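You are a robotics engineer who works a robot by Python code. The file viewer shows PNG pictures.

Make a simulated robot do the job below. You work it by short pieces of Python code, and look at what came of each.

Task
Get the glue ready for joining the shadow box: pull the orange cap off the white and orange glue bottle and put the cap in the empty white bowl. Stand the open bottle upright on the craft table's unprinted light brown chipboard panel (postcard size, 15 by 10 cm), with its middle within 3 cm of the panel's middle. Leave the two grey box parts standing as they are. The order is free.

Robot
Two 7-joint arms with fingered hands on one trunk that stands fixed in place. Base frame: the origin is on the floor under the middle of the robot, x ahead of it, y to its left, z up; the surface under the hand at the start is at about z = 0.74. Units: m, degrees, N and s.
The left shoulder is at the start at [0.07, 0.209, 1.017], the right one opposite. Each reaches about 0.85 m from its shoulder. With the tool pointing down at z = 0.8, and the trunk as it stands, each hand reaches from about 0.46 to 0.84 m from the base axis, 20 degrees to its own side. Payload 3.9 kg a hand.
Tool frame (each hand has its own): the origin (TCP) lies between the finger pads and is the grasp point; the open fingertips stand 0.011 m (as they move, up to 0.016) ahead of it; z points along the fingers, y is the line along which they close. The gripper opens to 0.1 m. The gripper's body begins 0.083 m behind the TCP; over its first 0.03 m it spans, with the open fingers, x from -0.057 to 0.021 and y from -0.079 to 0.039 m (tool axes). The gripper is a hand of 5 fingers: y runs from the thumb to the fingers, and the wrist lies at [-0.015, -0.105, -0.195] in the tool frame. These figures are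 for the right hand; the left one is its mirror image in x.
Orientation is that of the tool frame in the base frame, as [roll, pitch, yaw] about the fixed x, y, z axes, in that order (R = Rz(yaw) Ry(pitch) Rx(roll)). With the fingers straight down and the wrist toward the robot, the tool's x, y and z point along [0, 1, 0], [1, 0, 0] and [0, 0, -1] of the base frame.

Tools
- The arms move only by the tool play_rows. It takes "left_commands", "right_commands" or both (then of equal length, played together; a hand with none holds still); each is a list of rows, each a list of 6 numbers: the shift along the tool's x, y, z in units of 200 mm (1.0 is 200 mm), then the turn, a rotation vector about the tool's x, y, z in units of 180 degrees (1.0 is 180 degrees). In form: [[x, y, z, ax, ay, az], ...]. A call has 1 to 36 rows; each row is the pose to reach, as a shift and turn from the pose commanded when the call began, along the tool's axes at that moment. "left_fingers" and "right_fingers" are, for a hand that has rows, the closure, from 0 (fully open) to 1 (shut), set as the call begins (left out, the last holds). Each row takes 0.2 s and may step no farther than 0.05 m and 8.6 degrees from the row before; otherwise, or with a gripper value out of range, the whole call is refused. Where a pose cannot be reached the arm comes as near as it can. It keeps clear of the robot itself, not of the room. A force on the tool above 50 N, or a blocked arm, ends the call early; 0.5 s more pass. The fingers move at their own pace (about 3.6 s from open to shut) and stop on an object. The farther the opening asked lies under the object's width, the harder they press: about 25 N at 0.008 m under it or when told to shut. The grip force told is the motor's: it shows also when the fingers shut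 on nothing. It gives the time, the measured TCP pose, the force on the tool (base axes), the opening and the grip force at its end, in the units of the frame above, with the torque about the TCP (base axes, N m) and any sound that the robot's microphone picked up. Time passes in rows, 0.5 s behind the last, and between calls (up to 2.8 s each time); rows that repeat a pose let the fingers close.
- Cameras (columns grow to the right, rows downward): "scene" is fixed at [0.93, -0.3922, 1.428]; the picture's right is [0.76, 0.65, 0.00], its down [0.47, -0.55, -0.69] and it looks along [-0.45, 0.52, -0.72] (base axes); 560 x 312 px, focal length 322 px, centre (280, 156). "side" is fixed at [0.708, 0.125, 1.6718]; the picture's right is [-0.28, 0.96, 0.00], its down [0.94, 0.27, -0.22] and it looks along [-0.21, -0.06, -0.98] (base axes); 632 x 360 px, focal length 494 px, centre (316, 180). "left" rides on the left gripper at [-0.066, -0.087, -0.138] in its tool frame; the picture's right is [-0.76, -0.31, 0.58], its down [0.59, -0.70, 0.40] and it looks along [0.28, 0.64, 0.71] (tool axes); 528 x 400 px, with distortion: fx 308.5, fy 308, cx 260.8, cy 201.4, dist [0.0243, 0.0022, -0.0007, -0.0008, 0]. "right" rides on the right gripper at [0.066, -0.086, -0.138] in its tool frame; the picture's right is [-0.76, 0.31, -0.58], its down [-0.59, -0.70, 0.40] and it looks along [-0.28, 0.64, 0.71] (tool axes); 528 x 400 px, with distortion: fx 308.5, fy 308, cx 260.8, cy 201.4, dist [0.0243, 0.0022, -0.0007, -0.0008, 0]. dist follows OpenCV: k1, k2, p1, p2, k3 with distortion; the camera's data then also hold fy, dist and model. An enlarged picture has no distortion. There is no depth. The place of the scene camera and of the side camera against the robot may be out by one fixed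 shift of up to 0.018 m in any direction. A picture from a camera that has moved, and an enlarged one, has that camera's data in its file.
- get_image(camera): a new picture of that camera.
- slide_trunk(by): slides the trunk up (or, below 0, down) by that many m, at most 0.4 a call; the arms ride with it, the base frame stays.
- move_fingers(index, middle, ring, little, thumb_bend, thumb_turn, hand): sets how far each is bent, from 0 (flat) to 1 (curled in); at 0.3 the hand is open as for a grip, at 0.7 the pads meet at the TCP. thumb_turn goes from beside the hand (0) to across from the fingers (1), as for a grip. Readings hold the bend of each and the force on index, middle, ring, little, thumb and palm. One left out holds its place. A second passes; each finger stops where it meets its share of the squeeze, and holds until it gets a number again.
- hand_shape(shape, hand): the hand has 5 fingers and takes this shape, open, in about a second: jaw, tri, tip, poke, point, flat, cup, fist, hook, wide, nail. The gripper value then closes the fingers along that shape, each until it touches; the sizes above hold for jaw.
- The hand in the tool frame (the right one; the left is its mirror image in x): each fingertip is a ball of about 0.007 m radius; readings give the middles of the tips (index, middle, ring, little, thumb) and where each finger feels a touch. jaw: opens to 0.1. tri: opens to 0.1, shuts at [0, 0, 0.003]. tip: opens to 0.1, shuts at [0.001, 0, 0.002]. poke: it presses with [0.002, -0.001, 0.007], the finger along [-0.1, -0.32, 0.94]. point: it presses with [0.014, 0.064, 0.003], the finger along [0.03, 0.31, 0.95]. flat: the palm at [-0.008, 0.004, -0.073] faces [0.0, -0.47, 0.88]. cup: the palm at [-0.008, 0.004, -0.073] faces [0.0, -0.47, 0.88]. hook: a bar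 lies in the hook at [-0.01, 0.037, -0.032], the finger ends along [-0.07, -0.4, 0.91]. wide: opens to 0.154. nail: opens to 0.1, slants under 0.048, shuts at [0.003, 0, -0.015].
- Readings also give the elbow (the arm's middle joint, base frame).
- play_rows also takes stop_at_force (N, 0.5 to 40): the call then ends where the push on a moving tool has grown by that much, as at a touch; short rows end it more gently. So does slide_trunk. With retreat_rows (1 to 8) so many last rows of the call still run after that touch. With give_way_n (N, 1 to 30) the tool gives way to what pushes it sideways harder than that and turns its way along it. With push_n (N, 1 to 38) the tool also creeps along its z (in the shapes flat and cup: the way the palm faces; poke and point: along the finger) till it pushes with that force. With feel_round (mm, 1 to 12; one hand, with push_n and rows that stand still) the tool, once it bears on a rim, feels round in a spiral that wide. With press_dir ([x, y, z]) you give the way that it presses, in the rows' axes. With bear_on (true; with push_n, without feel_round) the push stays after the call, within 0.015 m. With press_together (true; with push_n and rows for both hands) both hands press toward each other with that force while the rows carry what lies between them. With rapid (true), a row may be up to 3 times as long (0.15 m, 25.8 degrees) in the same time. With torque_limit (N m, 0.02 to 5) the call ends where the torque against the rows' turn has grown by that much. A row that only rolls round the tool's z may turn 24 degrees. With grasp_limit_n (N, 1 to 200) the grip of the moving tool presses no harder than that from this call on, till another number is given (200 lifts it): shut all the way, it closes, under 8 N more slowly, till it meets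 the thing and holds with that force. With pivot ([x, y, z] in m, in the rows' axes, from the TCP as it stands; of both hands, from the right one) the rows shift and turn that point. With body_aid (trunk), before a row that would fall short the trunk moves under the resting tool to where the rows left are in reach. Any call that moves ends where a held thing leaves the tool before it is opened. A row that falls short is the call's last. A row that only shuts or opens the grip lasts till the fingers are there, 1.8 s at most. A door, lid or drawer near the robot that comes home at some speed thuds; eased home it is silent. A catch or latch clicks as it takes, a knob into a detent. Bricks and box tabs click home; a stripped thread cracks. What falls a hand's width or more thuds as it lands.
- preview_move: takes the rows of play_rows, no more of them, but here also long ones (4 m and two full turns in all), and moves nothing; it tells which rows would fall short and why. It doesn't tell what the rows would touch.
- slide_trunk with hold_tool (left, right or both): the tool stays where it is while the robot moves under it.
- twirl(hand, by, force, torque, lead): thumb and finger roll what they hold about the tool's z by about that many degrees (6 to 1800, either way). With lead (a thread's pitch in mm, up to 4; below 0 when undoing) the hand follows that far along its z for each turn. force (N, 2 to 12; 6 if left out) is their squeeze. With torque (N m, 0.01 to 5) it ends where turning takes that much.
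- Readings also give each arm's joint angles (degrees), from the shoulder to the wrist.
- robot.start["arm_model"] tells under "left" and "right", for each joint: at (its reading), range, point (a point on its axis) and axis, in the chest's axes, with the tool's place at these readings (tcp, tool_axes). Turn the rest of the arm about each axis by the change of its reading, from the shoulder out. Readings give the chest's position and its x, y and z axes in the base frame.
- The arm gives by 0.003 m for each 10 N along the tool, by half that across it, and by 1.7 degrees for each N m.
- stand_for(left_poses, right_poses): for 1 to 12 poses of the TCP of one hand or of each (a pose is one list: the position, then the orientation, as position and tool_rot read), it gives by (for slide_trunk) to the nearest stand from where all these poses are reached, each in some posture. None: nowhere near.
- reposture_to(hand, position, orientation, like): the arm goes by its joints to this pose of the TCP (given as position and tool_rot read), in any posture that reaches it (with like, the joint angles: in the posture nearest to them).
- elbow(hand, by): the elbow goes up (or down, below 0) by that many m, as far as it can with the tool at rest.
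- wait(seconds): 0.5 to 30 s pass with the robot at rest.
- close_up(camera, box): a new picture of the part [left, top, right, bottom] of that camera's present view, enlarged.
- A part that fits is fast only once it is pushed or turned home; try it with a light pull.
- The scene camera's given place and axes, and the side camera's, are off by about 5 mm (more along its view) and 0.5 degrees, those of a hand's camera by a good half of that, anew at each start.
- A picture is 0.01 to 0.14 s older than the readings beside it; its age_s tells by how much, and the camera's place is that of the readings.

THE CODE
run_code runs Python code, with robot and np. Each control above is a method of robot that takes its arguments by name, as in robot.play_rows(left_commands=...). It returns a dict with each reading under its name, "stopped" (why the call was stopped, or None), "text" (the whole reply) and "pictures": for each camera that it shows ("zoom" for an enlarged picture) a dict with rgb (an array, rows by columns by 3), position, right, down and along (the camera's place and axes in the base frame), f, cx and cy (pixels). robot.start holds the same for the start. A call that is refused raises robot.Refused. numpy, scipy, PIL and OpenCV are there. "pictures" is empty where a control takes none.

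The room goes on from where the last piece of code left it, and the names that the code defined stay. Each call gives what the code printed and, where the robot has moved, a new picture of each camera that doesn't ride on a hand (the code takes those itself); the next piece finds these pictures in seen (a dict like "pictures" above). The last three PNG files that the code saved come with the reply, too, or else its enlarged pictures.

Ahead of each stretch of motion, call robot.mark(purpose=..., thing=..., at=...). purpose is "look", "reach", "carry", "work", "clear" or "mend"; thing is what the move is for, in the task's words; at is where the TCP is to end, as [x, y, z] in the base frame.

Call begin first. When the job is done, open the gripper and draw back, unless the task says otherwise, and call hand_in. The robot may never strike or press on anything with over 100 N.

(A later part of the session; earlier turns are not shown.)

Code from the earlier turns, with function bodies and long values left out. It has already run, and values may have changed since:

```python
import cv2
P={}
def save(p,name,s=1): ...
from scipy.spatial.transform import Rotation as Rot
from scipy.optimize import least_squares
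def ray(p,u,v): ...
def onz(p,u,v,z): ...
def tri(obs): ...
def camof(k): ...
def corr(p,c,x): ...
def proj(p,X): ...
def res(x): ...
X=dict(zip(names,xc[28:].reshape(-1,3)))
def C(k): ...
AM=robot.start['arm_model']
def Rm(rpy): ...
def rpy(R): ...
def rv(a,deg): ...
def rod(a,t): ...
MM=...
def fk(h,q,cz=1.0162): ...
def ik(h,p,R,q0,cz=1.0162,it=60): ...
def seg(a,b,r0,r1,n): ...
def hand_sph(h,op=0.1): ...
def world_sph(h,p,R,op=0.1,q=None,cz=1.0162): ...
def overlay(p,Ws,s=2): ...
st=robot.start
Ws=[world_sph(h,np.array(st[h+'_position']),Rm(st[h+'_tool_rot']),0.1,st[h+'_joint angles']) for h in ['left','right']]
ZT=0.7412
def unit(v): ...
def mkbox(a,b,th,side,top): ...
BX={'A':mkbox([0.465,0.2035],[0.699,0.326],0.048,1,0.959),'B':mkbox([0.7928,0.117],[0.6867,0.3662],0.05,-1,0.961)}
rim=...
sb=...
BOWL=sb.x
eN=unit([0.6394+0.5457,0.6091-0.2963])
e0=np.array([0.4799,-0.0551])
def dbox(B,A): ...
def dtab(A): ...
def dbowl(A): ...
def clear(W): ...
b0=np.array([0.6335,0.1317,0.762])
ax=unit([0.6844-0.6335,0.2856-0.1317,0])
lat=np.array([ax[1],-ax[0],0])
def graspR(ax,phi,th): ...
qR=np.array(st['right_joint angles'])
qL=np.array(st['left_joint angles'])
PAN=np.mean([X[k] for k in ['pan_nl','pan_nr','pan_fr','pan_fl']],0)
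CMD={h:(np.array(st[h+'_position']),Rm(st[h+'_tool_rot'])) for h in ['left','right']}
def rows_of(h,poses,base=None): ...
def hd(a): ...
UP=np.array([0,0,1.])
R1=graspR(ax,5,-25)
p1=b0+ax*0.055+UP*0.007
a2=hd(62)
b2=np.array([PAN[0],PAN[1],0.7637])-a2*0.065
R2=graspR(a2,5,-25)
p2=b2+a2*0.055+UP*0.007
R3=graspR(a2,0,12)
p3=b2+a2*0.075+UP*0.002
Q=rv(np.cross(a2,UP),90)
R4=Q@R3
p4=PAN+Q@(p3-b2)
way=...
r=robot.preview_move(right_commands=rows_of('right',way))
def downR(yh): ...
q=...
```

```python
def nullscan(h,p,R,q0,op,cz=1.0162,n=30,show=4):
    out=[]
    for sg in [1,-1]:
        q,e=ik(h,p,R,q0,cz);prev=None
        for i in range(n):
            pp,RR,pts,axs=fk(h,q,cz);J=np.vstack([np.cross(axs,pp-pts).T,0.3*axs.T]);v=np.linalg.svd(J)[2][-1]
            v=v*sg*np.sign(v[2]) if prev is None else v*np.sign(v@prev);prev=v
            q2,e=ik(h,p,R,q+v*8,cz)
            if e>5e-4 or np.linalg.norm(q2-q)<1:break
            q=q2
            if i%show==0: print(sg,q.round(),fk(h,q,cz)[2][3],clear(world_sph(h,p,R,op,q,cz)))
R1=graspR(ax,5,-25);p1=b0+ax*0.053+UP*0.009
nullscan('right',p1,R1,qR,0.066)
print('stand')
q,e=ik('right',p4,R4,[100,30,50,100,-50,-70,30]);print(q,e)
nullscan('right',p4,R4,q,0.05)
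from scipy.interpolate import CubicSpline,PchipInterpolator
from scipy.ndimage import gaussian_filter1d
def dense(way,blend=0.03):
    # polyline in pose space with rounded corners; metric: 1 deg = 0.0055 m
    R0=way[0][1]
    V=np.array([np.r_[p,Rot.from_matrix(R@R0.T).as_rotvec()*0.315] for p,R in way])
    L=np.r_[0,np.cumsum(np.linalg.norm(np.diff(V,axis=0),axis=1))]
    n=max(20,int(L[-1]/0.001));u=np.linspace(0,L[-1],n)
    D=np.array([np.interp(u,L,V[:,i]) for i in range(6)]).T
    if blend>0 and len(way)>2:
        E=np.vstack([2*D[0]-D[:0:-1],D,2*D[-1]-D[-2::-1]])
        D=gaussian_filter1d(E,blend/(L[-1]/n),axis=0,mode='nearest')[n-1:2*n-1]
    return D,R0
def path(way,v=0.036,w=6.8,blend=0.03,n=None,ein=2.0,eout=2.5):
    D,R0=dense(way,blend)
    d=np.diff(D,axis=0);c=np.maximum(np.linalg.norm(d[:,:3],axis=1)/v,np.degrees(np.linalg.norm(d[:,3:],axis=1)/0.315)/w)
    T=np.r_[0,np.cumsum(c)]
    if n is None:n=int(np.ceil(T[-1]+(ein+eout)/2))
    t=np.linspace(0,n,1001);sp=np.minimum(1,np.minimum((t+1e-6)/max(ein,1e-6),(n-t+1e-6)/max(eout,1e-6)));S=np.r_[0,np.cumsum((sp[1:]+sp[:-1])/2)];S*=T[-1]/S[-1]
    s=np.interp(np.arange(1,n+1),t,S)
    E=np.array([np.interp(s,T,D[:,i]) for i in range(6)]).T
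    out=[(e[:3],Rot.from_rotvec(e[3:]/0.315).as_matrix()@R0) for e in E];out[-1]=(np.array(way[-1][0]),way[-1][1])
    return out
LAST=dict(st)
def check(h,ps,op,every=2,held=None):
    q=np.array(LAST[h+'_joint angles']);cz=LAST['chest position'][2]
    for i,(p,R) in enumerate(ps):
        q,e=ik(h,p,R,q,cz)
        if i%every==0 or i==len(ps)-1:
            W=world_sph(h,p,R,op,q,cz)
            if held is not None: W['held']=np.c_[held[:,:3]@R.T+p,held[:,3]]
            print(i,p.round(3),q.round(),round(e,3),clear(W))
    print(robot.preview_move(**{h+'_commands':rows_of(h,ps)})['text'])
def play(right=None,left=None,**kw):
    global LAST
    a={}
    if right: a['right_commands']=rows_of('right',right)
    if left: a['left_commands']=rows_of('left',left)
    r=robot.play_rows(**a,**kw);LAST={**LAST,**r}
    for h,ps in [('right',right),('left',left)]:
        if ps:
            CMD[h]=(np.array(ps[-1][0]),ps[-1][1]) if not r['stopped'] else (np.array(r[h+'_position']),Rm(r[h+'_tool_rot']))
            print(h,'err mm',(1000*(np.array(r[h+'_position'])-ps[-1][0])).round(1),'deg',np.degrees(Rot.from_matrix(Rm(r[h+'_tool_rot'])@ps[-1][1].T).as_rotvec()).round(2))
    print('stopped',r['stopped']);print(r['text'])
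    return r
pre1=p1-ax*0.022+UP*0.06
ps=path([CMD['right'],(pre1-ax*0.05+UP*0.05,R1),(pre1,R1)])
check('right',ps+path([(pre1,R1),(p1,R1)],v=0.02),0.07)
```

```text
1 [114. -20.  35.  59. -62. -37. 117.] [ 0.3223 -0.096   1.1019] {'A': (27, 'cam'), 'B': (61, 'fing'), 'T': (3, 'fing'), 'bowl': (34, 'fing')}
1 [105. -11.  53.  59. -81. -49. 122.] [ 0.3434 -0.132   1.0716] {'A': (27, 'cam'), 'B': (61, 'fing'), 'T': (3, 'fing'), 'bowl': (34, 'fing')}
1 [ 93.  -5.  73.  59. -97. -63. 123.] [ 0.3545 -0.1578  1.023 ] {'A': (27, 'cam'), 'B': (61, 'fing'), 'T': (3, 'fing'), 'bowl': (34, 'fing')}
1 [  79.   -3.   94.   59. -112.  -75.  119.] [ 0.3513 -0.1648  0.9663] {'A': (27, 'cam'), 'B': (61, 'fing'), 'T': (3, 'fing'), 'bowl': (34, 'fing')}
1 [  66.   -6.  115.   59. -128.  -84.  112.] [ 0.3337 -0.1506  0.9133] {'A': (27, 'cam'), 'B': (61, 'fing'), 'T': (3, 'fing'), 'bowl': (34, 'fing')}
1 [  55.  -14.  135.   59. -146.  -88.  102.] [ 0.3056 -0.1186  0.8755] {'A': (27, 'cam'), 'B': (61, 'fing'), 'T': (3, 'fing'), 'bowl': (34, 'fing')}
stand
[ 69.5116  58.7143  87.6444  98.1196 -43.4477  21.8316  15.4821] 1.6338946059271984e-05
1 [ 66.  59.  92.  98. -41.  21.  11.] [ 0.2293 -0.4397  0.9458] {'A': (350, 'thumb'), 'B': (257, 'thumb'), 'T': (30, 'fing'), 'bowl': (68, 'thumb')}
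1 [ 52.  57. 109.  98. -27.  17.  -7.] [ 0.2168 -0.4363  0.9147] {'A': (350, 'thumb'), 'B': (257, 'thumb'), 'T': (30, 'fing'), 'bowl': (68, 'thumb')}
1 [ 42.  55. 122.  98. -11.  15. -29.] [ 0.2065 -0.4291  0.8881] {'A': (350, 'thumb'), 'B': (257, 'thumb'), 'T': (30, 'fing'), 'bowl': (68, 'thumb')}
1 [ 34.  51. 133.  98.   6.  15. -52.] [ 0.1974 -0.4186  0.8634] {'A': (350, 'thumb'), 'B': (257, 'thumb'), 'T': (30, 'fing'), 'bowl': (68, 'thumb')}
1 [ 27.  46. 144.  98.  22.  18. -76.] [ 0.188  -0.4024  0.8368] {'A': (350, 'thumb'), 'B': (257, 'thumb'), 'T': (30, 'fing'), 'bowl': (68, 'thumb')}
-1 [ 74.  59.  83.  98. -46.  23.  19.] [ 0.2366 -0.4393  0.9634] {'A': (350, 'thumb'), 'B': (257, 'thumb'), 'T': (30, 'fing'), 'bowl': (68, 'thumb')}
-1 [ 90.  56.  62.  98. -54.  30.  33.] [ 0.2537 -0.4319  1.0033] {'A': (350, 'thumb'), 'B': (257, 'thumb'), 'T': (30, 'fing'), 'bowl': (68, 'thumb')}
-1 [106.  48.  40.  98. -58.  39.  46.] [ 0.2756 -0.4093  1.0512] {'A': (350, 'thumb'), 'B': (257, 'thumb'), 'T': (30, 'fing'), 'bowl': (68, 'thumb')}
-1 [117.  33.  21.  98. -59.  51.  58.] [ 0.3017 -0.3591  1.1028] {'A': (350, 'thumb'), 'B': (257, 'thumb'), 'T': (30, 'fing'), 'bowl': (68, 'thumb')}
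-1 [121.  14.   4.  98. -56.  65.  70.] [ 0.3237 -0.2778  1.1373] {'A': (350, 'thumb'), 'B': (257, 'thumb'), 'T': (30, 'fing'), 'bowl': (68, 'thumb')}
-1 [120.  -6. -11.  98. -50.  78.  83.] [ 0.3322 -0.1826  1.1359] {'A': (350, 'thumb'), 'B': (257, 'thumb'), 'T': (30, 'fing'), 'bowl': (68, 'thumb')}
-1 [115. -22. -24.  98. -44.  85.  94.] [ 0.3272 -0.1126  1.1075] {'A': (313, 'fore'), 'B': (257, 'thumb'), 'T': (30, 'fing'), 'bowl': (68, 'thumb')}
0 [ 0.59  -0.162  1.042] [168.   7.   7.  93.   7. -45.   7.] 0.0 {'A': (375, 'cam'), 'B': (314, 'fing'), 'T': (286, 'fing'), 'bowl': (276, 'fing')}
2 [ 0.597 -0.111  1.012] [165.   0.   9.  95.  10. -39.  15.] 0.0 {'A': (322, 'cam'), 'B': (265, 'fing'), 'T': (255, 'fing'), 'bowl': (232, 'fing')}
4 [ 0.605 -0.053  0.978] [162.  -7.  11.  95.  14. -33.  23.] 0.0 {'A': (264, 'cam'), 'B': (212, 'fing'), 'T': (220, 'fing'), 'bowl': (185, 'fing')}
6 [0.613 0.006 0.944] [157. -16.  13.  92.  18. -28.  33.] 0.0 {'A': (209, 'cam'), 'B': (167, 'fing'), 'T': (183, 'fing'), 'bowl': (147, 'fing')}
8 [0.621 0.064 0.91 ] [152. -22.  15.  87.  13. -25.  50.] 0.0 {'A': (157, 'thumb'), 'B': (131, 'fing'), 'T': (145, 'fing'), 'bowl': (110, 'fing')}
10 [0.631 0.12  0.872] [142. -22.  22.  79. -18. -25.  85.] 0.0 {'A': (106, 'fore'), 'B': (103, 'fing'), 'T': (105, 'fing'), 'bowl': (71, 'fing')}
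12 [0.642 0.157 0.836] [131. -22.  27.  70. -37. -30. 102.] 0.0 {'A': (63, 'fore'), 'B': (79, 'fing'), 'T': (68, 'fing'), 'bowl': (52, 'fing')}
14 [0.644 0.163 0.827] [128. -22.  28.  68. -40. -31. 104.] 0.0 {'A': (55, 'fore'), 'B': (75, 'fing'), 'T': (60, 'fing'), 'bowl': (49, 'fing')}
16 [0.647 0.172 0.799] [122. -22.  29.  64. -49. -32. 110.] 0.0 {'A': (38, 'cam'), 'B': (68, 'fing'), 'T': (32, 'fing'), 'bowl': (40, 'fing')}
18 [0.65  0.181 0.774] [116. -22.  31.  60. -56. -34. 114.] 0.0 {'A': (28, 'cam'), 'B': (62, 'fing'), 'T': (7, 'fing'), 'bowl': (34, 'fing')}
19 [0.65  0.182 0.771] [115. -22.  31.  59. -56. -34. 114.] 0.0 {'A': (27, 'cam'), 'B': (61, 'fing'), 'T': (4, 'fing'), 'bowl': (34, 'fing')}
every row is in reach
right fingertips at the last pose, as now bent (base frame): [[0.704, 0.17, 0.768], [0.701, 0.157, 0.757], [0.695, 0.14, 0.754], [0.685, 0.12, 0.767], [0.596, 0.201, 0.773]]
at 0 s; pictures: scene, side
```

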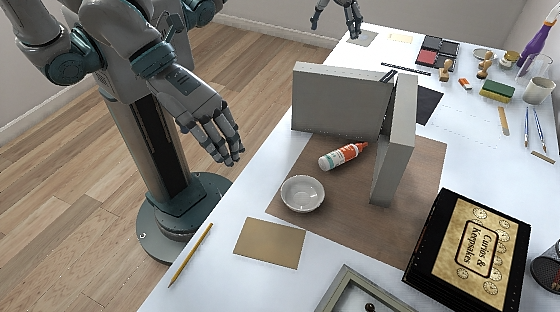

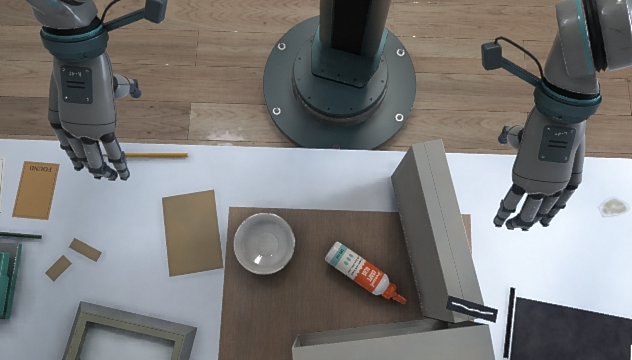

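```python
robot.mark(purpose='reach',thing='glue bottle',at=[float(v) for v in p1])
r=play(right=ps,right_fingers=0.32)
P['R_1']=robot.close_up(camera='right',box=[0,0,528,400])['pictures']['zoom']
P['scene_1']=robot.close_up(camera='scene',box=[220,50,430,200])['pictures']['zoom']
P['side_1']=robot.close_up(camera='side',box=[200,110,520,330])['pictures']['zoom']
PROF=[(0,0.017),(0.011,0.0205),(0.1035,0.0205),(0.12,0.0133),(0.133,0.0132),(0.1397,0.0075),(0.1615,0.0046)]
def draw_bottle(im,p,b,a,s=2,col=(255,255,0)):
    u=unit(np.cross(a,[0.3,0.5,0.8]));w=np.cross(a,u);t=np.linspace(0,2*np.pi,40)
    for h,rr in PROF:
        pts=b+a*h+rr*(np.outer(np.cos(t),u)+np.outer(np.sin(t),w))
        cv2.polylines(im,[(proj(p,pts)*s).round().astype(np.int32)],True,col,1)
    return im
def pose(h): return np.array(LAST[h+'_position']),Rm(LAST[h+'_tool_rot'])
def tips(h): p,R=pose(h);return np.array(LAST[h+'_fingertips'])@R.T+p
def tipW(h): return {'t':np.c_[tips(h),np.full(5,0.007)]}
for k,f in [('R_1','a.png'),('scene_1','b.png'),('side_1','c.png')]:
    save(draw_bottle(overlay(C(k),[tipW('right')]),C(k),b0,ax),f)
print(tips('right'))
```

```text
right err mm [-0.6  1.4 -0.9] deg [-0.1   0.02  0.22]
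stopped None
time: 4.6
left_position: [0.5047, 0.3234, 1.0308]
left_tool_rot: [-180.0, 0.0, 101.2]
left_wrist_force: [0.2, 0.7, 0.5]
left_torque: [0.0, 0.02, -0.02]
left_grip_width: 0.0998
left_finger_force: 0.0
left_shape: jaw
left_bend: [0.3, 0.3, 0.3, 0.3, 0.3, 0.98]
left_finger forces: [0.0, 0.0, 0.0, 0.0, 0.0, 0.0]
left_fingertips: [[-0.006, 0.0547, 0.0003], [0.0106, 0.0574, 0.004], [0.0287, 0.0585, 0.0002], [0.0424, 0.0541, -0.0214], [-0.0002, -0.0584, 0.0032]]
left_joint angles: [162.8, 72.4, 44.9, 111.2, 61.1, 96.8, -165.4]
left_elbow: [0.123, 0.481, 1.1134]
right_position: [0.6426, 0.1625, 0.8301]
right_tool_rot: [-174.5, -24.8, 69.6]
right_wrist_force: [-0.6, -0.4, -0.2]
right_torque: [0.01, 0.0, -0.04]
right_grip_width: 0.0688
right_finger_force: 0.0
right_shape: jaw
right_bend: [0.43, 0.43, 0.43, 0.43, 0.42, 0.99]
right_finger forces: [0.0, 0.0, 0.1, 0.0, 0.1, 0.0]
right_fingertips: [[0.006, 0.0415, 0.0042], [-0.0118, 0.0408, 0.0044], [-0.0268, 0.0418, 0.0011], [-0.0431, 0.0425, -0.0142], [-0.0002, -0.0424, 0.0028]]
right_joint angles: [119.7, -9.6, 45.7, 68.5, -67.2, -44.8, 118.5]
right_elbow: [0.3226, -0.1409, 1.137]
right joints allow a turn about the tool's z of: [30.0, -40.0]
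trunk travel left (down, up): [-0.658, 0.182]
chest position: [0.0001, -0.0001, 1.016]
chest axes: [[1.0, 0.0, -0.0001], [0.0, 1.0, -0.0001], [0.0001, 0.0001, 1.0]]
[[0.684  0.1566 0.8252]
 [0.6777 0.1417 0.8176]
 [0.6738 0.1272 0.8142]
 [0.6684 0.1067 0.8212]
 [0.6025 0.1766 0.8312]]
at 5 s; pictures: scene, side, a.png, b.png, c.png
```

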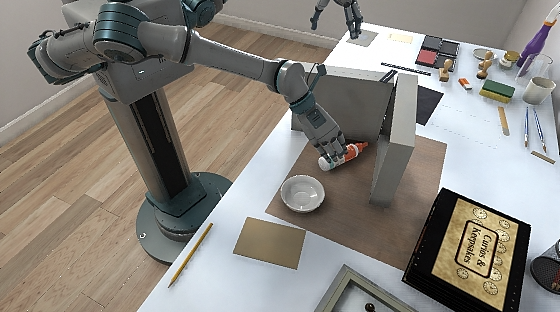

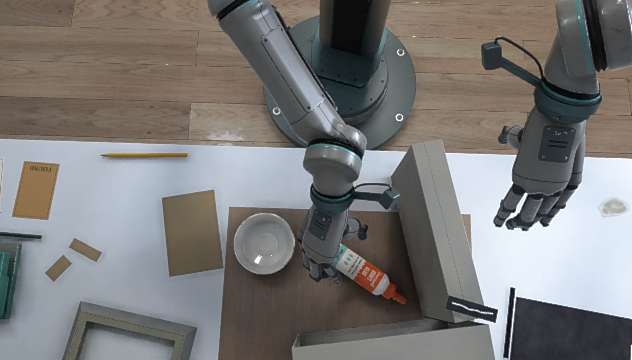

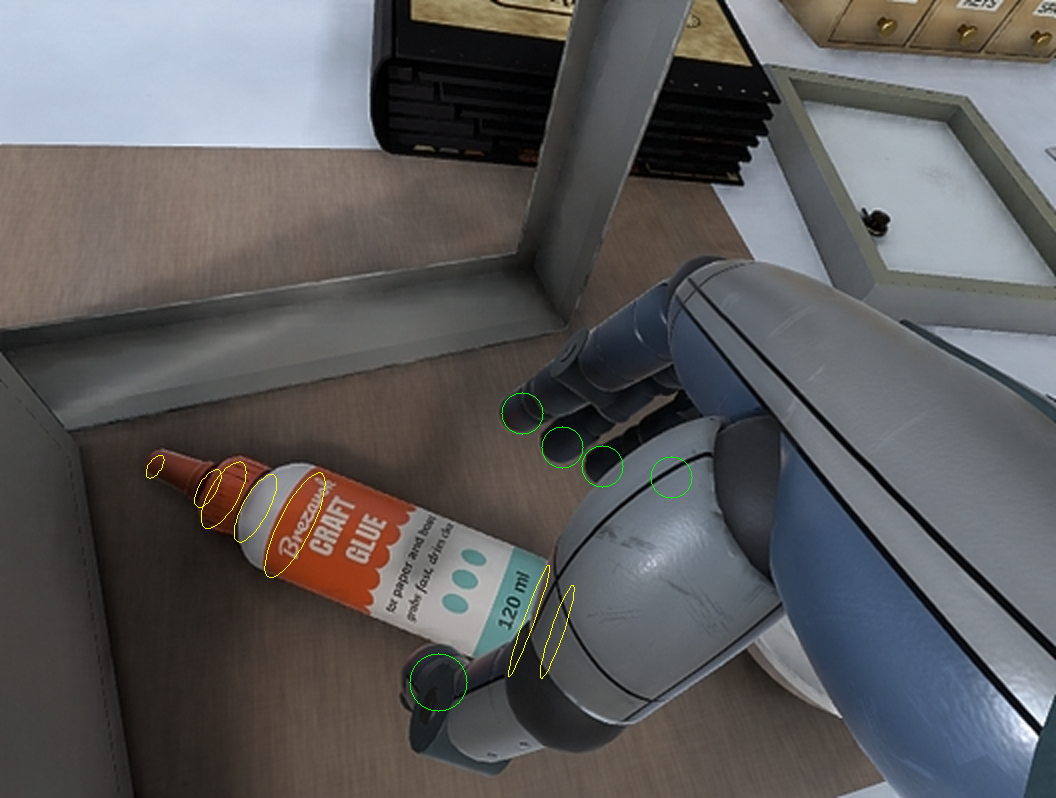

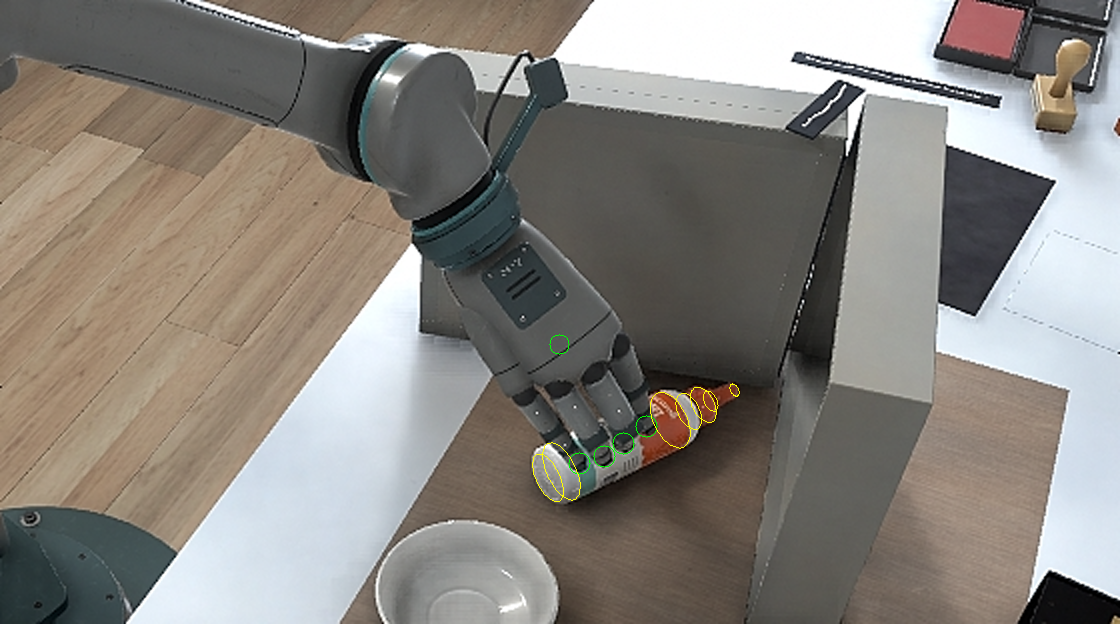

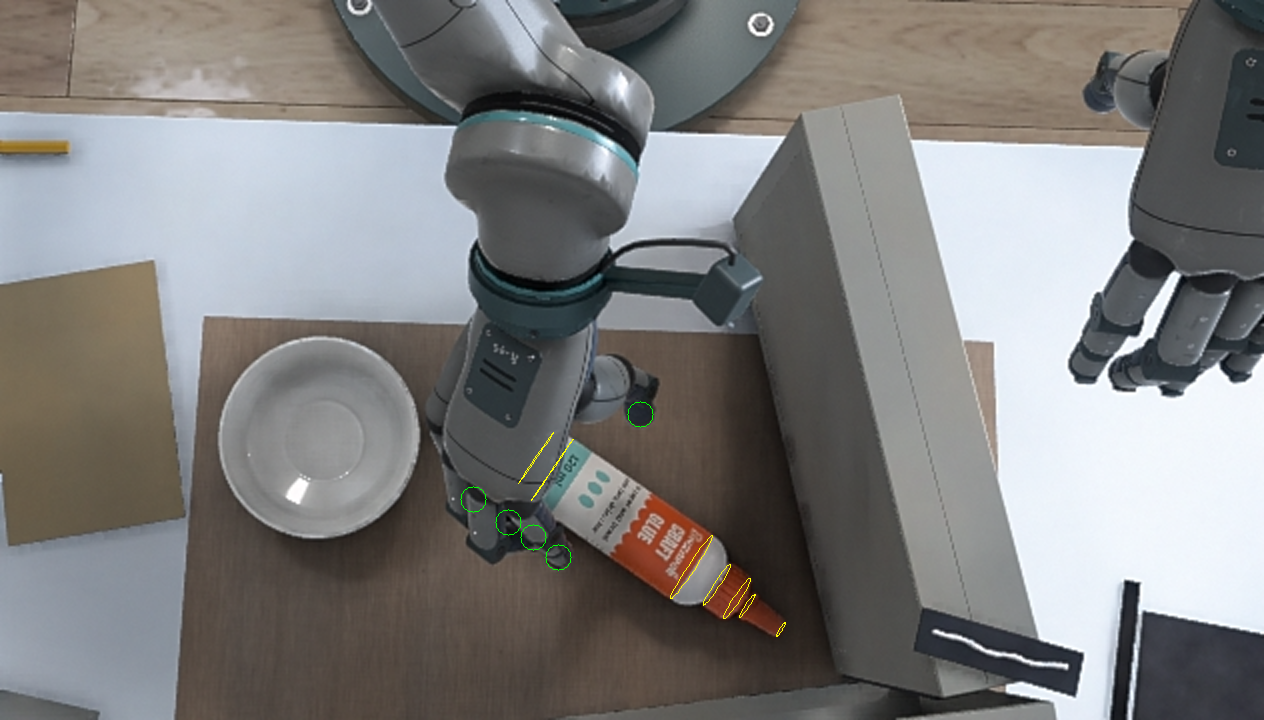

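```python
R1=graspR(ax,3.5,-24.5);p1=b0+ax*0.051+lat*0.0015+UP*0.0062
print(np.array(LAST['right_fingertips'])@R1.T+p1)
ps=path([CMD['right'],(p1,R1)],v=0.016)
check('right',ps,0.069,every=10)
r=play(right=ps)
print(tips('right'))
if not r['stopped'] and np.linalg.norm(r['right_wrist_force'])<3:
    r=play(right=[(p1,R1)]*4,right_fingers=0.72)
    print(tips('right'))
P['R_1']=robot.close_up(camera='right',box=[0,0,528,400])['pictures']['zoom']
P['scene_1']=robot.close_up(camera='scene',box=[270,110,410,200])['pictures']['zoom']
P['side_1']=robot.close_up(camera='side',box=[260,130,520,330])['pictures']['zoom']
for k,f in [('R_1','a.png'),('scene_1','b.png'),('side_1','c.png')]:
    save(draw_bottle(overlay(C(k),[tipW('right')]),C(k),b0,ax),f)
```

```text
[[0.6924 0.1735 0.7643]
 [0.6863 0.1586 0.7568]
 [0.6823 0.1441 0.7536]
 [0.6768 0.1236 0.7607]
 [0.6109 0.1939 0.7682]]
0 [0.644 0.162 0.828] [119. -10.  45.  68. -67. -45. 119.] 0.0 {'A': (56, 'cam'), 'B': (75, 'fing'), 'T': (60, 'fing'), 'bowl': (49, 'fing')}
6 [0.651 0.18  0.768] [111. -16.  41.  60. -72. -41. 122.] 0.0 {'A': (25, 'cam'), 'B': (62, 'fing'), 'T': (2, 'fing'), 'bowl': (32, 'fing')}
every row is in reach
right fingertips at the last pose, as now bent (base frame): [[0.692, 0.173, 0.764], [0.687, 0.159, 0.757], [0.683, 0.144, 0.753], [0.676, 0.123, 0.761], [0.612, 0.194, 0.768]]
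right err mm [ 0.9 -0.  -1.4] deg [-0.09 -0.11 -0.07]
stopped None
time: 6.5
left_position: [0.5046, 0.3232, 1.0306]
left_tool_rot: [-180.0, 0.0, 101.2]
left_wrist_force: [-0.2, -0.3, -0.1]
left_torque: [0.01, 0.0, -0.01]
left_grip_width: 0.0998
left_finger_force: 0.1
left_shape: jaw
left_bend: [0.3, 0.3, 0.3, 0.3, 0.3, 0.98]
left_finger forces: [0.0, 0.1, 0.0, 0.0, 0.0, 0.1]
left_fingertips: [[-0.006, 0.0547, 0.0003], [0.0106, 0.0574, 0.004], [0.0287, 0.0585, 0.0002], [0.0424, 0.0541, -0.0214], [-0.0002, -0.0584, 0.0032]]
left_joint angles: [162.8, 72.5, 44.8, 111.3, 61.1, 96.8, -165.4]
left_elbow: [0.123, 0.481, 1.1134]
right_position: [0.6518, 0.1796, 0.7668]
right_tool_rot: [-176.3, -24.4, 70.1]
right_wrist_force: [0.3, -0.6, -0.6]
right_torque: [0.0, -0.02, 0.02]
right_grip_width: 0.0688
right_finger_force: 0.1
right_shape: jaw
right_bend: [0.43, 0.43, 0.43, 0.43, 0.42, 0.99]
right_finger forces: [0.1, 0.1, 0.1, 0.1, 0.0, 0.0]
right_fingertips: [[0.006, 0.0415, 0.0042], [-0.0118, 0.0408, 0.0044], [-0.0268, 0.0418, 0.0011], [-0.0431, 0.0425, -0.0142], [-0.0002, -0.0424, 0.0028]]
right_joint angles: [109.4, -15.0, 43.7, 59.9, -75.4, -43.9, 122.9]
right_elbow: [0.3359, -0.1147, 1.0896]
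right joints allow a turn about the tool's z of: [20.0, -100.0]
trunk travel left (down, up): [-0.658, 0.182]
chest position: [0.0, -0.0003, 1.0163]
chest axes: [[1.0, 0.0, 0.0], [0.0, 1.0, 0.0001], [0.0, -0.0001, 1.0]]
[[0.6933 0.1734 0.763 ]
 [0.6871 0.1585 0.7555]
 [0.6832 0.144  0.7523]
 [0.6776 0.1235 0.7594]
 [0.6118 0.1939 0.7667]]
right err mm [ 1.  -0.1 -0.9] deg [-0.12 -0.19 -0.21]
stopped None
time: 8.6
left_position: [0.5046, 0.3233, 1.0307]
left_tool_rot: [-180.0, 0.0, 101.2]
left_wrist_force: [0.4, 0.3, -0.9]
left_mean force: [-0.09, 0.22, 0.08]
left_torque: [0.0, -0.01, -0.01]
left_grip_width: 0.0998
left_finger_force: 0.1
left_shape: jaw
left_bend: [0.3, 0.3, 0.3, 0.3, 0.3, 0.98]
left_finger forces: [0.0, 0.0, 0.1, 0.0, 0.1, 0.0]
left_fingertips: [[-0.006, 0.0547, 0.0003], [0.0106, 0.0574, 0.004], [0.0287, 0.0585, 0.0002], [0.0424, 0.0541, -0.0214], [-0.0002, -0.0584, 0.0032]]
left_joint angles: [162.8, 72.5, 44.8, 111.3, 61.1, 96.8, -165.4]
left_elbow: [0.123, 0.481, 1.1134]
right_position: [0.6519, 0.1795, 0.7673]
right_tool_rot: [-176.4, -24.4, 70.0]
right_wrist_force: [0.9, 1.1, 1.1]
right_mean force: [0.08, -0.11, 0.24]
right_torque: [0.06, -0.03, 0.0]
right_grip_width: 0.0296
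right_finger_force: 6.9
right_shape: jaw
right_bend: [0.58, 0.59, 0.6, 0.62, 0.55, 1.0]
right_finger forces: [5.4, 2.7, 1.4, 0.3, 8.8, 0.0]
right_fingertips: [[0.0062, 0.0209, 0.0036], [-0.0112, 0.0208, 0.0046], [-0.0274, 0.0199, -0.0004], [-0.0425, 0.0194, -0.0113], [0.0009, -0.0294, 0.002]]
right_touch: [[0.0059, 0.0161, 0.0065], [-0.0109, 0.0162, 0.0037], [-0.026, 0.0145, -0.001], -, [-0.0002, -0.0238, 0.0039]]
right_joint angles: [109.5, -14.9, 43.7, 59.9, -75.5, -43.8, 123.0]
right_elbow: [0.3342, -0.1151, 1.0847]
right joints allow a turn about the tool's z of: [20.0, -100.0]
trunk travel left (down, up): [-0.658, 0.182]
chest position: [0.0, -0.0003, 1.0164]
chest axes: [[1.0, 0.0, 0.0], [0.0, 1.0, 0.0001], [0.0, -0.0001, 1.0]]
[[0.6739 0.1797 0.7654]
 [0.6685 0.1652 0.7573]
 [0.6622 0.1496 0.7552]
 [0.6561 0.1324 0.7589]
 [0.6245 0.1904 0.7675]]
at 9 s; pictures: scene, side, a.png, b.png, c.png
```

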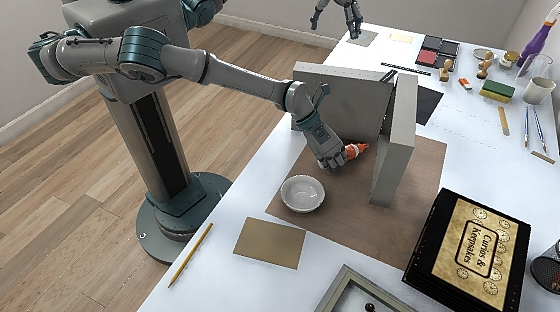

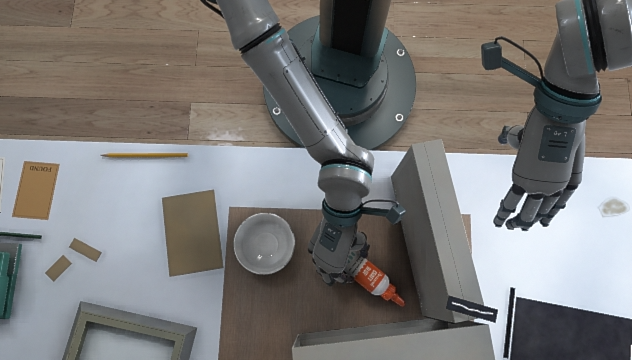

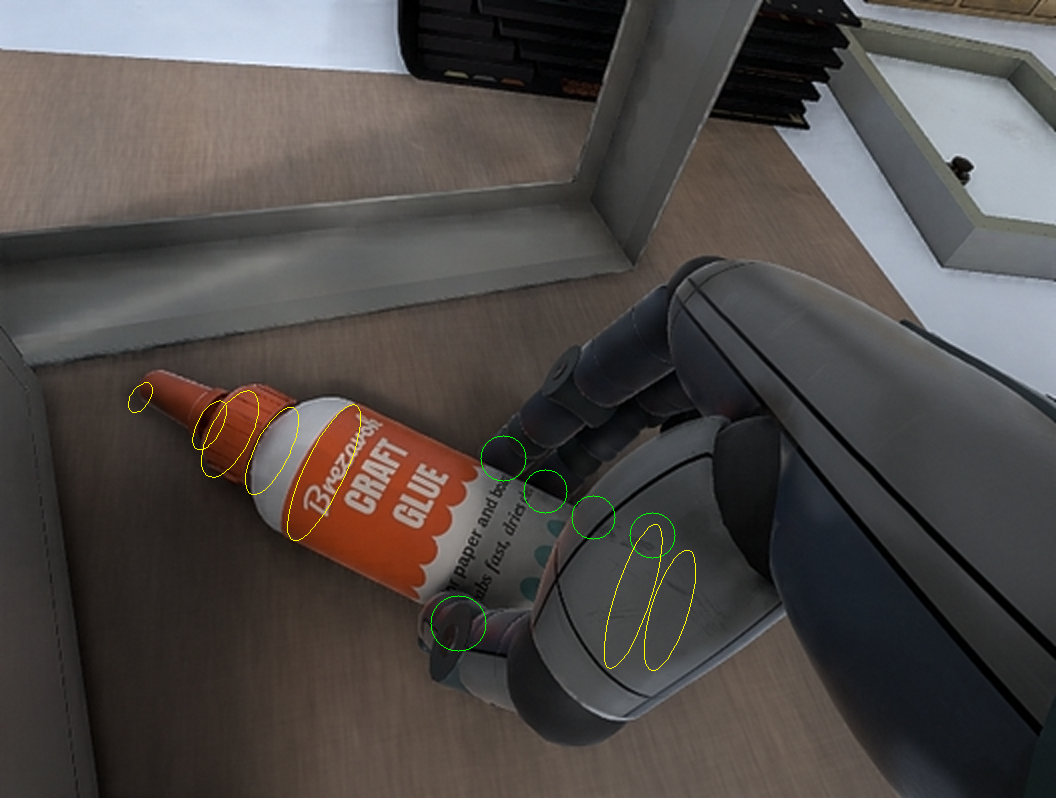

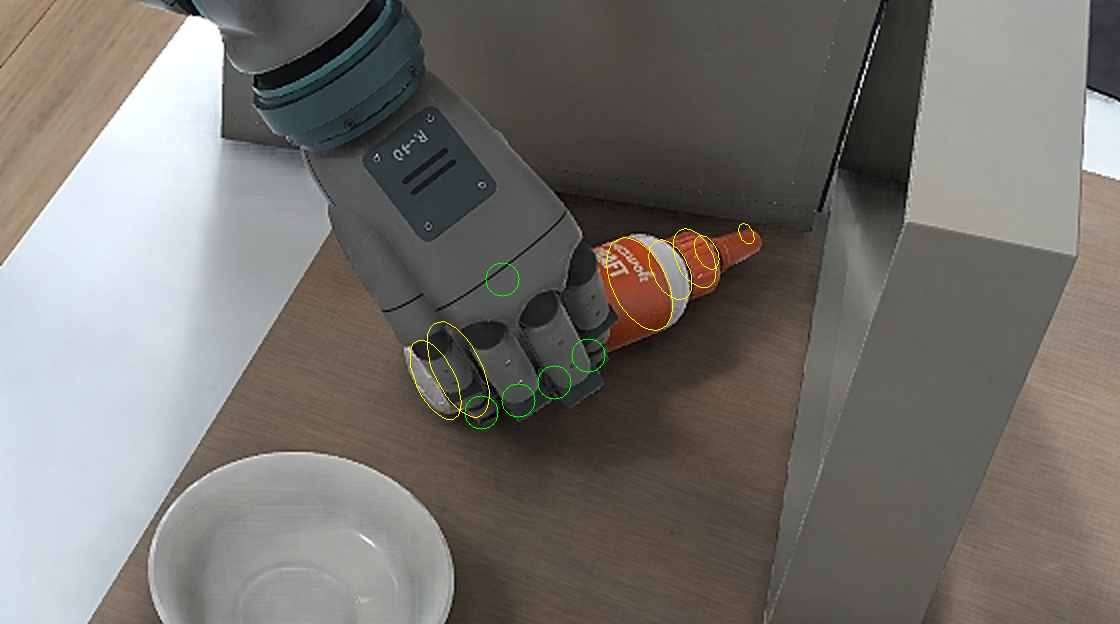

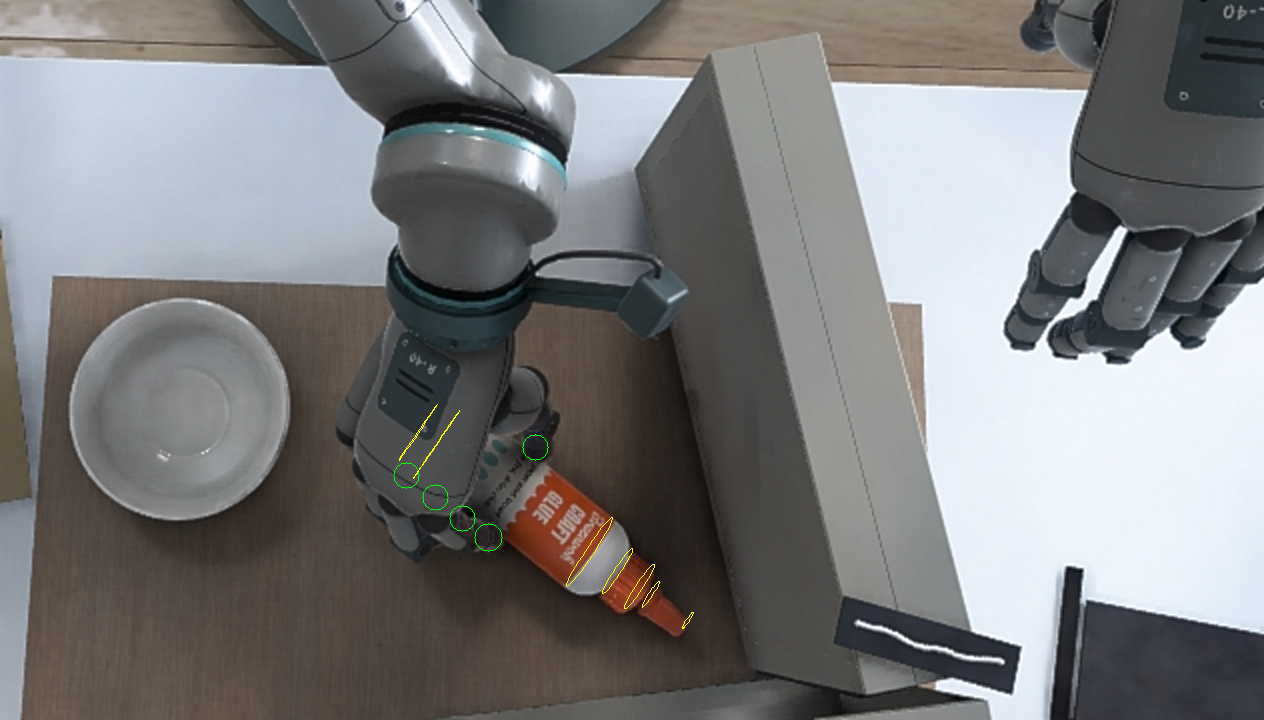

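```python
tipn,_=tri([(C('side_1'),680/2,630/2),(C('scene_1'),756/2,236/2),(C('R_1'),148/2,384/2)]);print(tipn,_)
T=tips('right');mid=(T[4]+T[0]*0.7+T[1]*0.3)/2;mid[2]=0.762
axn=unit(np.r_[(tipn-mid)[:2],0]);b0n=np.r_[tipn[:2],0.762]-axn*0.162;print(axn,np.degrees(np.arctan2(axn[1],axn[0])),b0n)
pp,RR=pose('right');bT=RR.T@(b0n-pp);aT=RR.T@axn
def heldS(bT,aT): return np.array([np.r_[bT+aT*h,rr] for h,rr in [(0.012,0.0215),(0.035,0.0205),(0.06,0.0205),(0.08,0.0205),(0.1,0.0205),(0.127,0.015),(0.145,0.008),(0.157,0.006)]])
for al in [45,62]:
  for psi in [10,25,40,62,80,100]:
    a2=hd(al);b2=np.array([PAN[0],PAN[1],0.7637])-a2*0.065
    R3=graspR(a2,0,12);p3=b2+a2*0.075+UP*0.002
    Q=rv(UP,psi-al)@rv(np.cross(a2,UP),90);R4=Q@R3;p4=PAN+Q@(p3-b2)
    q,e=ik('right',p3,R3,LAST['right_joint angles']);qs=[q];em=0
    for p,R in path([(p3,R3),((p3+p4)/2+UP*0.03,Rot.from_rotvec(Rot.from_matrix(Q).as_rotvec()/2).as_matrix()@R3),(p4,R4)],w=3):
        q,e=ik('right',p,R,q);qs.append(q);em=max(em,e)
    qs=np.array(qs);print(al,psi,qs[0].round(),qs[len(qs)//2].round(),q.round(),round(em,3),abs(np.diff(qs,axis=0)).max().round(1),clear(world_sph('right',p4,R4,0.04,q)))
```

```text
[0.6891 0.2835 0.7636] [0.0015, 0.0009, 0.0012]
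[0.3749 0.9271 0.    ] 67.98079987851696 [0.6284 0.1333 0.762 ]
45 10 [108.  -3.  34.  52. -52. -85. 113.] [137. -22.   5.  93. -70. -32. 171.] [136. -22.  -6.  85. -47. -18. 171.] 0.183 20.0 {'A': (243, 'cam'), 'B': (236, 'thumb'), 'T': (30, 'fing'), 'bowl': (59, 'thumb')}
45 25 [108.  -3.  34.  52. -52. -85. 113.] [ 112.   31.   54.   98. -110.  -77.  171.] [  41.   40.  129.  108. -163.  -81.  171.] 0.062 16.7 {'A': (282, 'fore'), 'B': (241, 'thumb'), 'T': (30, 'fing'), 'bowl': (62, 'thumb')}
45 40 [108.  -3.  34.  52. -52. -85. 113.] [ 132.   15.   26.   99. -108.  -42.  171.] [  51.   52.  116.  108. -163.  -60.  171.] 0.05 11.1 {'A': (326, 'cam'), 'B': (246, 'thumb'), 'T': (30, 'fing'), 'bowl': (64, 'thumb')}
45 62 [108.  -3.  34.  52. -52. -85. 113.] [ 130.   25.   29.   97. -108.  -31.  148.] [  33.   50.  135.   98. -163.  -16.  131.] 0.0 17.6 {'A': (354, 'thumb'), 'B': (257, 'thumb'), 'T': (30, 'fing'), 'bowl': (70, 'thumb')}
45 80 [108.  -3.  34.  52. -52. -85. 113.] [125.  32.  35.  92. -89. -28. 115.] [  88.   53.   64.   84. -130.   25.  108.] 0.0 4.7 {'A': (359, 'thumb'), 'B': (252, 'fing'), 'T': (30, 'fing'), 'bowl': (77, 'thumb')}
45 100 [108.  -3.  34.  52. -52. -85. 113.] [115.  40.  50.  84. -66. -34.  79.] [ 62.  43. 108.  58.  -4. -56.   1.] 0.0 6.2 {'A': (367, 'thumb'), 'B': (244, 'fing'), 'T': (30, 'fing'), 'bowl': (80, 'fing')}
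62 10 [114.   2.  34.  66. -64. -70. 103.] [ 107.   32.   60.   99. -115.  -86.  171.] [  38.   30.  136.  106. -163.  -99.  171.] 0.09 16.5 {'A': (243, 'cam'), 'B': (236, 'thumb'), 'T': (30, 'fing'), 'bowl': (59, 'thumb')}
62 25 [114.   2.  34.  66. -64. -70. 103.] [ 122.   27.   40.  101. -116.  -62.  171.] [  41.   40.  129.  108. -163.  -81.  171.] 0.062 9.8 {'A': (282, 'fore'), 'B': (241, 'thumb'), 'T': (30, 'fing'), 'bowl': (62, 'thumb')}
62 40 [114.   2.  34.  66. -64. -70. 103.] [ 130.   23.   29.  101. -120.  -42.  168.] [  51.   52.  116.  108. -163.  -60.  171.] 0.05 8.3 {'A': (326, 'cam'), 'B': (246, 'thumb'), 'T': (30, 'fing'), 'bowl': (64, 'thumb')}
62 62 [114.   2.  34.  66. -64. -70. 103.] [ 126.   32.   33.   97. -116.  -29.  141.] [  33.   50.  135.   98. -163.  -16.  131.] 0.0 15.2 {'A': (354, 'thumb'), 'B': (257, 'thumb'), 'T': (30, 'fing'), 'bowl': (70, 'thumb')}
62 80 [114.   2.  34.  66. -64. -70. 103.] [123.  36.  38.  92. -90. -22. 102.] [ 103.   46.   41.   84. -111.   36.   96.] 0.0 4.8 {'A': (359, 'thumb'), 'B': (252, 'fing'), 'T': (30, 'fing'), 'bowl': (77, 'thumb')}
62 100 [114.   2.  34.  66. -64. -70. 103.] [111.  42.  54.  83. -61. -33.  63.] [ 63.  43. 107.  58.  -2. -56.   0.] 0.0 5.3 {'A': (367, 'thumb'), 'B': (244, 'fing'), 'T': (30, 'fing'), 'bowl': (80, 'fing')}
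at 9 s; pictures: none, as the robot has not moved
```

```python
a2=axn.copy();b2=np.array([PAN[0]+0.010,PAN[1],0.7638])-a2*0.066
p2=b2+(pp-b0n);R2=R1
HS=heldS(bT,aT)
ps=path([CMD['right'],(p1+UP*0.10-ax*0.02,R1),(p2+UP*0.10+[0,0.015,0],R2),(p2+UP*0.02,R2)],v=0.03,blend=0.025,ein=3,eout=3)
check('right',ps,0.04,every=1,held=HS)
robot.mark(purpose='carry',thing='glue bottle',at=[float(v) for v in p2])
r=play(right=ps)
def look(h,boxs,boxc,b=None,a=None,box=[0,0,528,400]):
    k0='R_1' if h=='right' else 'L_1'
    P[k0]=robot.close_up(camera=h,box=box)['pictures']['zoom']
    P['scene_1']=robot.close_up(camera='scene',box=boxc)['pictures']['zoom']
    P['side_1']=robot.close_up(camera='side',box=boxs)['pictures']['zoom']
    for k,f in [(k0,'a.png'),('scene_1','b.png'),('side_1','c.png')]:
        im=overlay(C(k),[tipW(h)])
        if b is not None: draw_bottle(im,C(k),b,a)
        save(im,f)
pp,RR=pose('right')
look('right',[110,180,310,295],[205,170,375,275],pp+RR@bT,RR@aT)
```

```text
0 [0.651 0.179 0.773] [110. -14.  44.  61. -75. -44. 123.] 0.0 {'A': (26, 'cam'), 'B': (30, 'held'), 'T': (5, 'held'), 'bowl': (34, 'fing')}
1 [0.65  0.176 0.788] [112. -13.  45.  62. -74. -45. 122.] 0.0 {'A': (28, 'cam'), 'B': (31, 'held'), 'T': (20, 'held'), 'bowl': (40, 'fing')}
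2 [0.648 0.171 0.812] [115. -11.  47.  65. -72. -46. 121.] 0.0 {'A': (36, 'held'), 'B': (35, 'held'), 'T': (44, 'held'), 'bowl': (50, 'fing')}
3 [0.647 0.164 0.841] [118.  -9.  49.  67. -70. -48. 119.] 0.0 {'A': (41, 'held'), 'B': (39, 'held'), 'T': (73, 'held'), 'bowl': (63, 'fing')}
4 [0.647 0.145 0.863] [121.  -5.  50.  71. -69. -49. 118.] 0.0 {'A': (58, 'held'), 'B': (46, 'held'), 'T': (95, 'held'), 'bowl': (71, 'held')}
5 [0.651 0.116 0.868] [123.  -1.  49.  75. -70. -48. 117.] 0.0 {'A': (85, 'held'), 'B': (54, 'held'), 'T': (100, 'held'), 'bowl': (66, 'held')}
6 [0.655 0.087 0.868] [124.   4.  48.  78. -72. -46. 115.] 0.0 {'A': (113, 'held'), 'B': (62, 'held'), 'T': (100, 'held'), 'bowl': (65, 'held')}
7 [0.658 0.057 0.869] [125.   8.  47.  81. -73. -44. 113.] 0.0 {'A': (141, 'held'), 'B': (70, 'held'), 'T': (101, 'held'), 'bowl': (65, 'held')}
8 [0.662 0.028 0.869] [126.  12.  46.  84. -74. -43. 111.] 0.0 {'A': (169, 'held'), 'B': (78, 'held'), 'T': (101, 'held'), 'bowl': (65, 'held')}
9 [ 0.666 -0.002  0.869] [126.  16.  45.  85. -75. -42. 108.] 0.0 {'A': (197, 'held'), 'B': (86, 'held'), 'T': (101, 'held'), 'bowl': (65, 'held')}
10 [ 0.67  -0.031  0.869] [126.  21.  44.  87. -75. -41. 104.] 0.0 {'A': (225, 'held'), 'B': (94, 'held'), 'T': (101, 'held'), 'bowl': (66, 'held')}
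11 [ 0.674 -0.061  0.869] [126.  25.  43.  87. -75. -41. 100.] 0.0 {'A': (253, 'held'), 'B': (108, 'held'), 'T': (101, 'held'), 'bowl': (66, 'held')}
12 [ 0.678 -0.09   0.868] [126.  29.  43.  88. -74. -40.  96.] 0.0 {'A': (281, 'held'), 'B': (128, 'held'), 'T': (100, 'held'), 'bowl': (67, 'held')}
13 [ 0.682 -0.118  0.859] [125.  32.  42.  87. -75. -39.  92.] 0.0 {'A': (307, 'held'), 'B': (149, 'held'), 'T': (91, 'held'), 'bowl': (65, 'held')}
14 [ 0.683 -0.131  0.833] [123.  33.  41.  87. -78. -36.  92.] 0.0 {'A': (320, 'held'), 'B': (161, 'held'), 'T': (65, 'held'), 'bowl': (46, 'held')}
15 [ 0.683 -0.137  0.809] [121.  33.  39.  87. -82. -32.  94.] 0.0 {'A': (322, 'cam'), 'B': (165, 'held'), 'T': (41, 'held'), 'bowl': (30, 'held')}
16 [ 0.683 -0.139  0.794] [120.  33.  39.  87. -84. -31.  95.] 0.0 {'A': (324, 'cam'), 'B': (168, 'held'), 'T': (26, 'held'), 'bowl': (23, 'held')}
17 [ 0.683 -0.14   0.789] [119.  33.  38.  87. -85. -30.  95.] 0.0 {'A': (325, 'cam'), 'B': (169, 'held'), 'T': (21, 'held'), 'bowl': (22, 'held')}
every row is in reach
right fingertips at the last pose, as now bent (base frame): [[0.705, -0.14, 0.787], [0.7, -0.155, 0.78], [0.694, -0.17, 0.777], [0.687, -0.187, 0.781], [0.656, -0.129, 0.789]]
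right err mm [-1.6 21.3 65.9] deg [ 0.03 -0.06 -0.02]
stopped stopped in row 15 (right hand): the held thing left the tool; the commanded pose is now the measured one
time: 11.8
left_position: [0.5037, 0.3228, 1.0307]
left_tool_rot: [-180.0, 0.0, 101.2]
left_wrist_force: [-0.4, -0.3, -0.6]
left_torque: [0.01, -0.01, 0.0]
left_grip_width: 0.0998
left_finger_force: 0.1
left_shape: jaw
left_bend: [0.3, 0.3, 0.3, 0.3, 0.3, 0.98]
left_finger forces: [0.1, 0.0, 0.0, 0.1, 0.0, 0.0]
left_fingertips: [[-0.006, 0.0547, 0.0003], [0.0106, 0.0574, 0.004], [0.0287, 0.0585, 0.0002], [0.0424, 0.0541, -0.0214], [-0.0002, -0.0584, 0.0032]]
left_joint angles: [162.7, 72.6, 44.8, 111.4, 61.0, 96.7, -165.3]
left_elbow: [0.1223, 0.4793, 1.1139]
right_position: [0.6814, -0.1191, 0.855]
right_tool_rot: [-176.2, -24.5, 70.1]
right_wrist_force: [-0.2, -1.6, -0.2]
right_torque: [0.01, 0.0, 0.01]
right_grip_width: 0.0278
right_finger_force: 0.1
right_shape: jaw
right_bend: [0.59, 0.59, 0.59, 0.58, 0.58, 1.0]
right_finger forces: [0.0, 0.1, 0.0, 0.1, 0.0, 0.1]
right_fingertips: [[0.0062, 0.0209, 0.0036], [-0.0112, 0.0208, 0.0046], [-0.0275, 0.0201, 0.0003], [-0.0414, 0.0227, -0.0109], [-0.0002, -0.0216, 0.0017]]
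right_joint angles: [125.0, 32.4, 42.4, 87.7, -76.1, -38.6, 92.9]
right_elbow: [0.2957, -0.3441, 1.1459]
right joints allow a turn about the tool's z of: [90.0, -110.0]
trunk travel left (down, up): [-0.659, 0.181]
chest position: [0.0001, 0.0001, 1.0166]
chest axes: [[1.0, 0.0, -0.0003], [0.0, 1.0, 0.0011], [0.0003, -0.0011, 1.0]]
heard: thud
stopped in row 15 (right hand): the held thing left the tool; the commanded pose is now the measured one
at 12 s; pictures: scene, side, a.png, b.png, c.png
```

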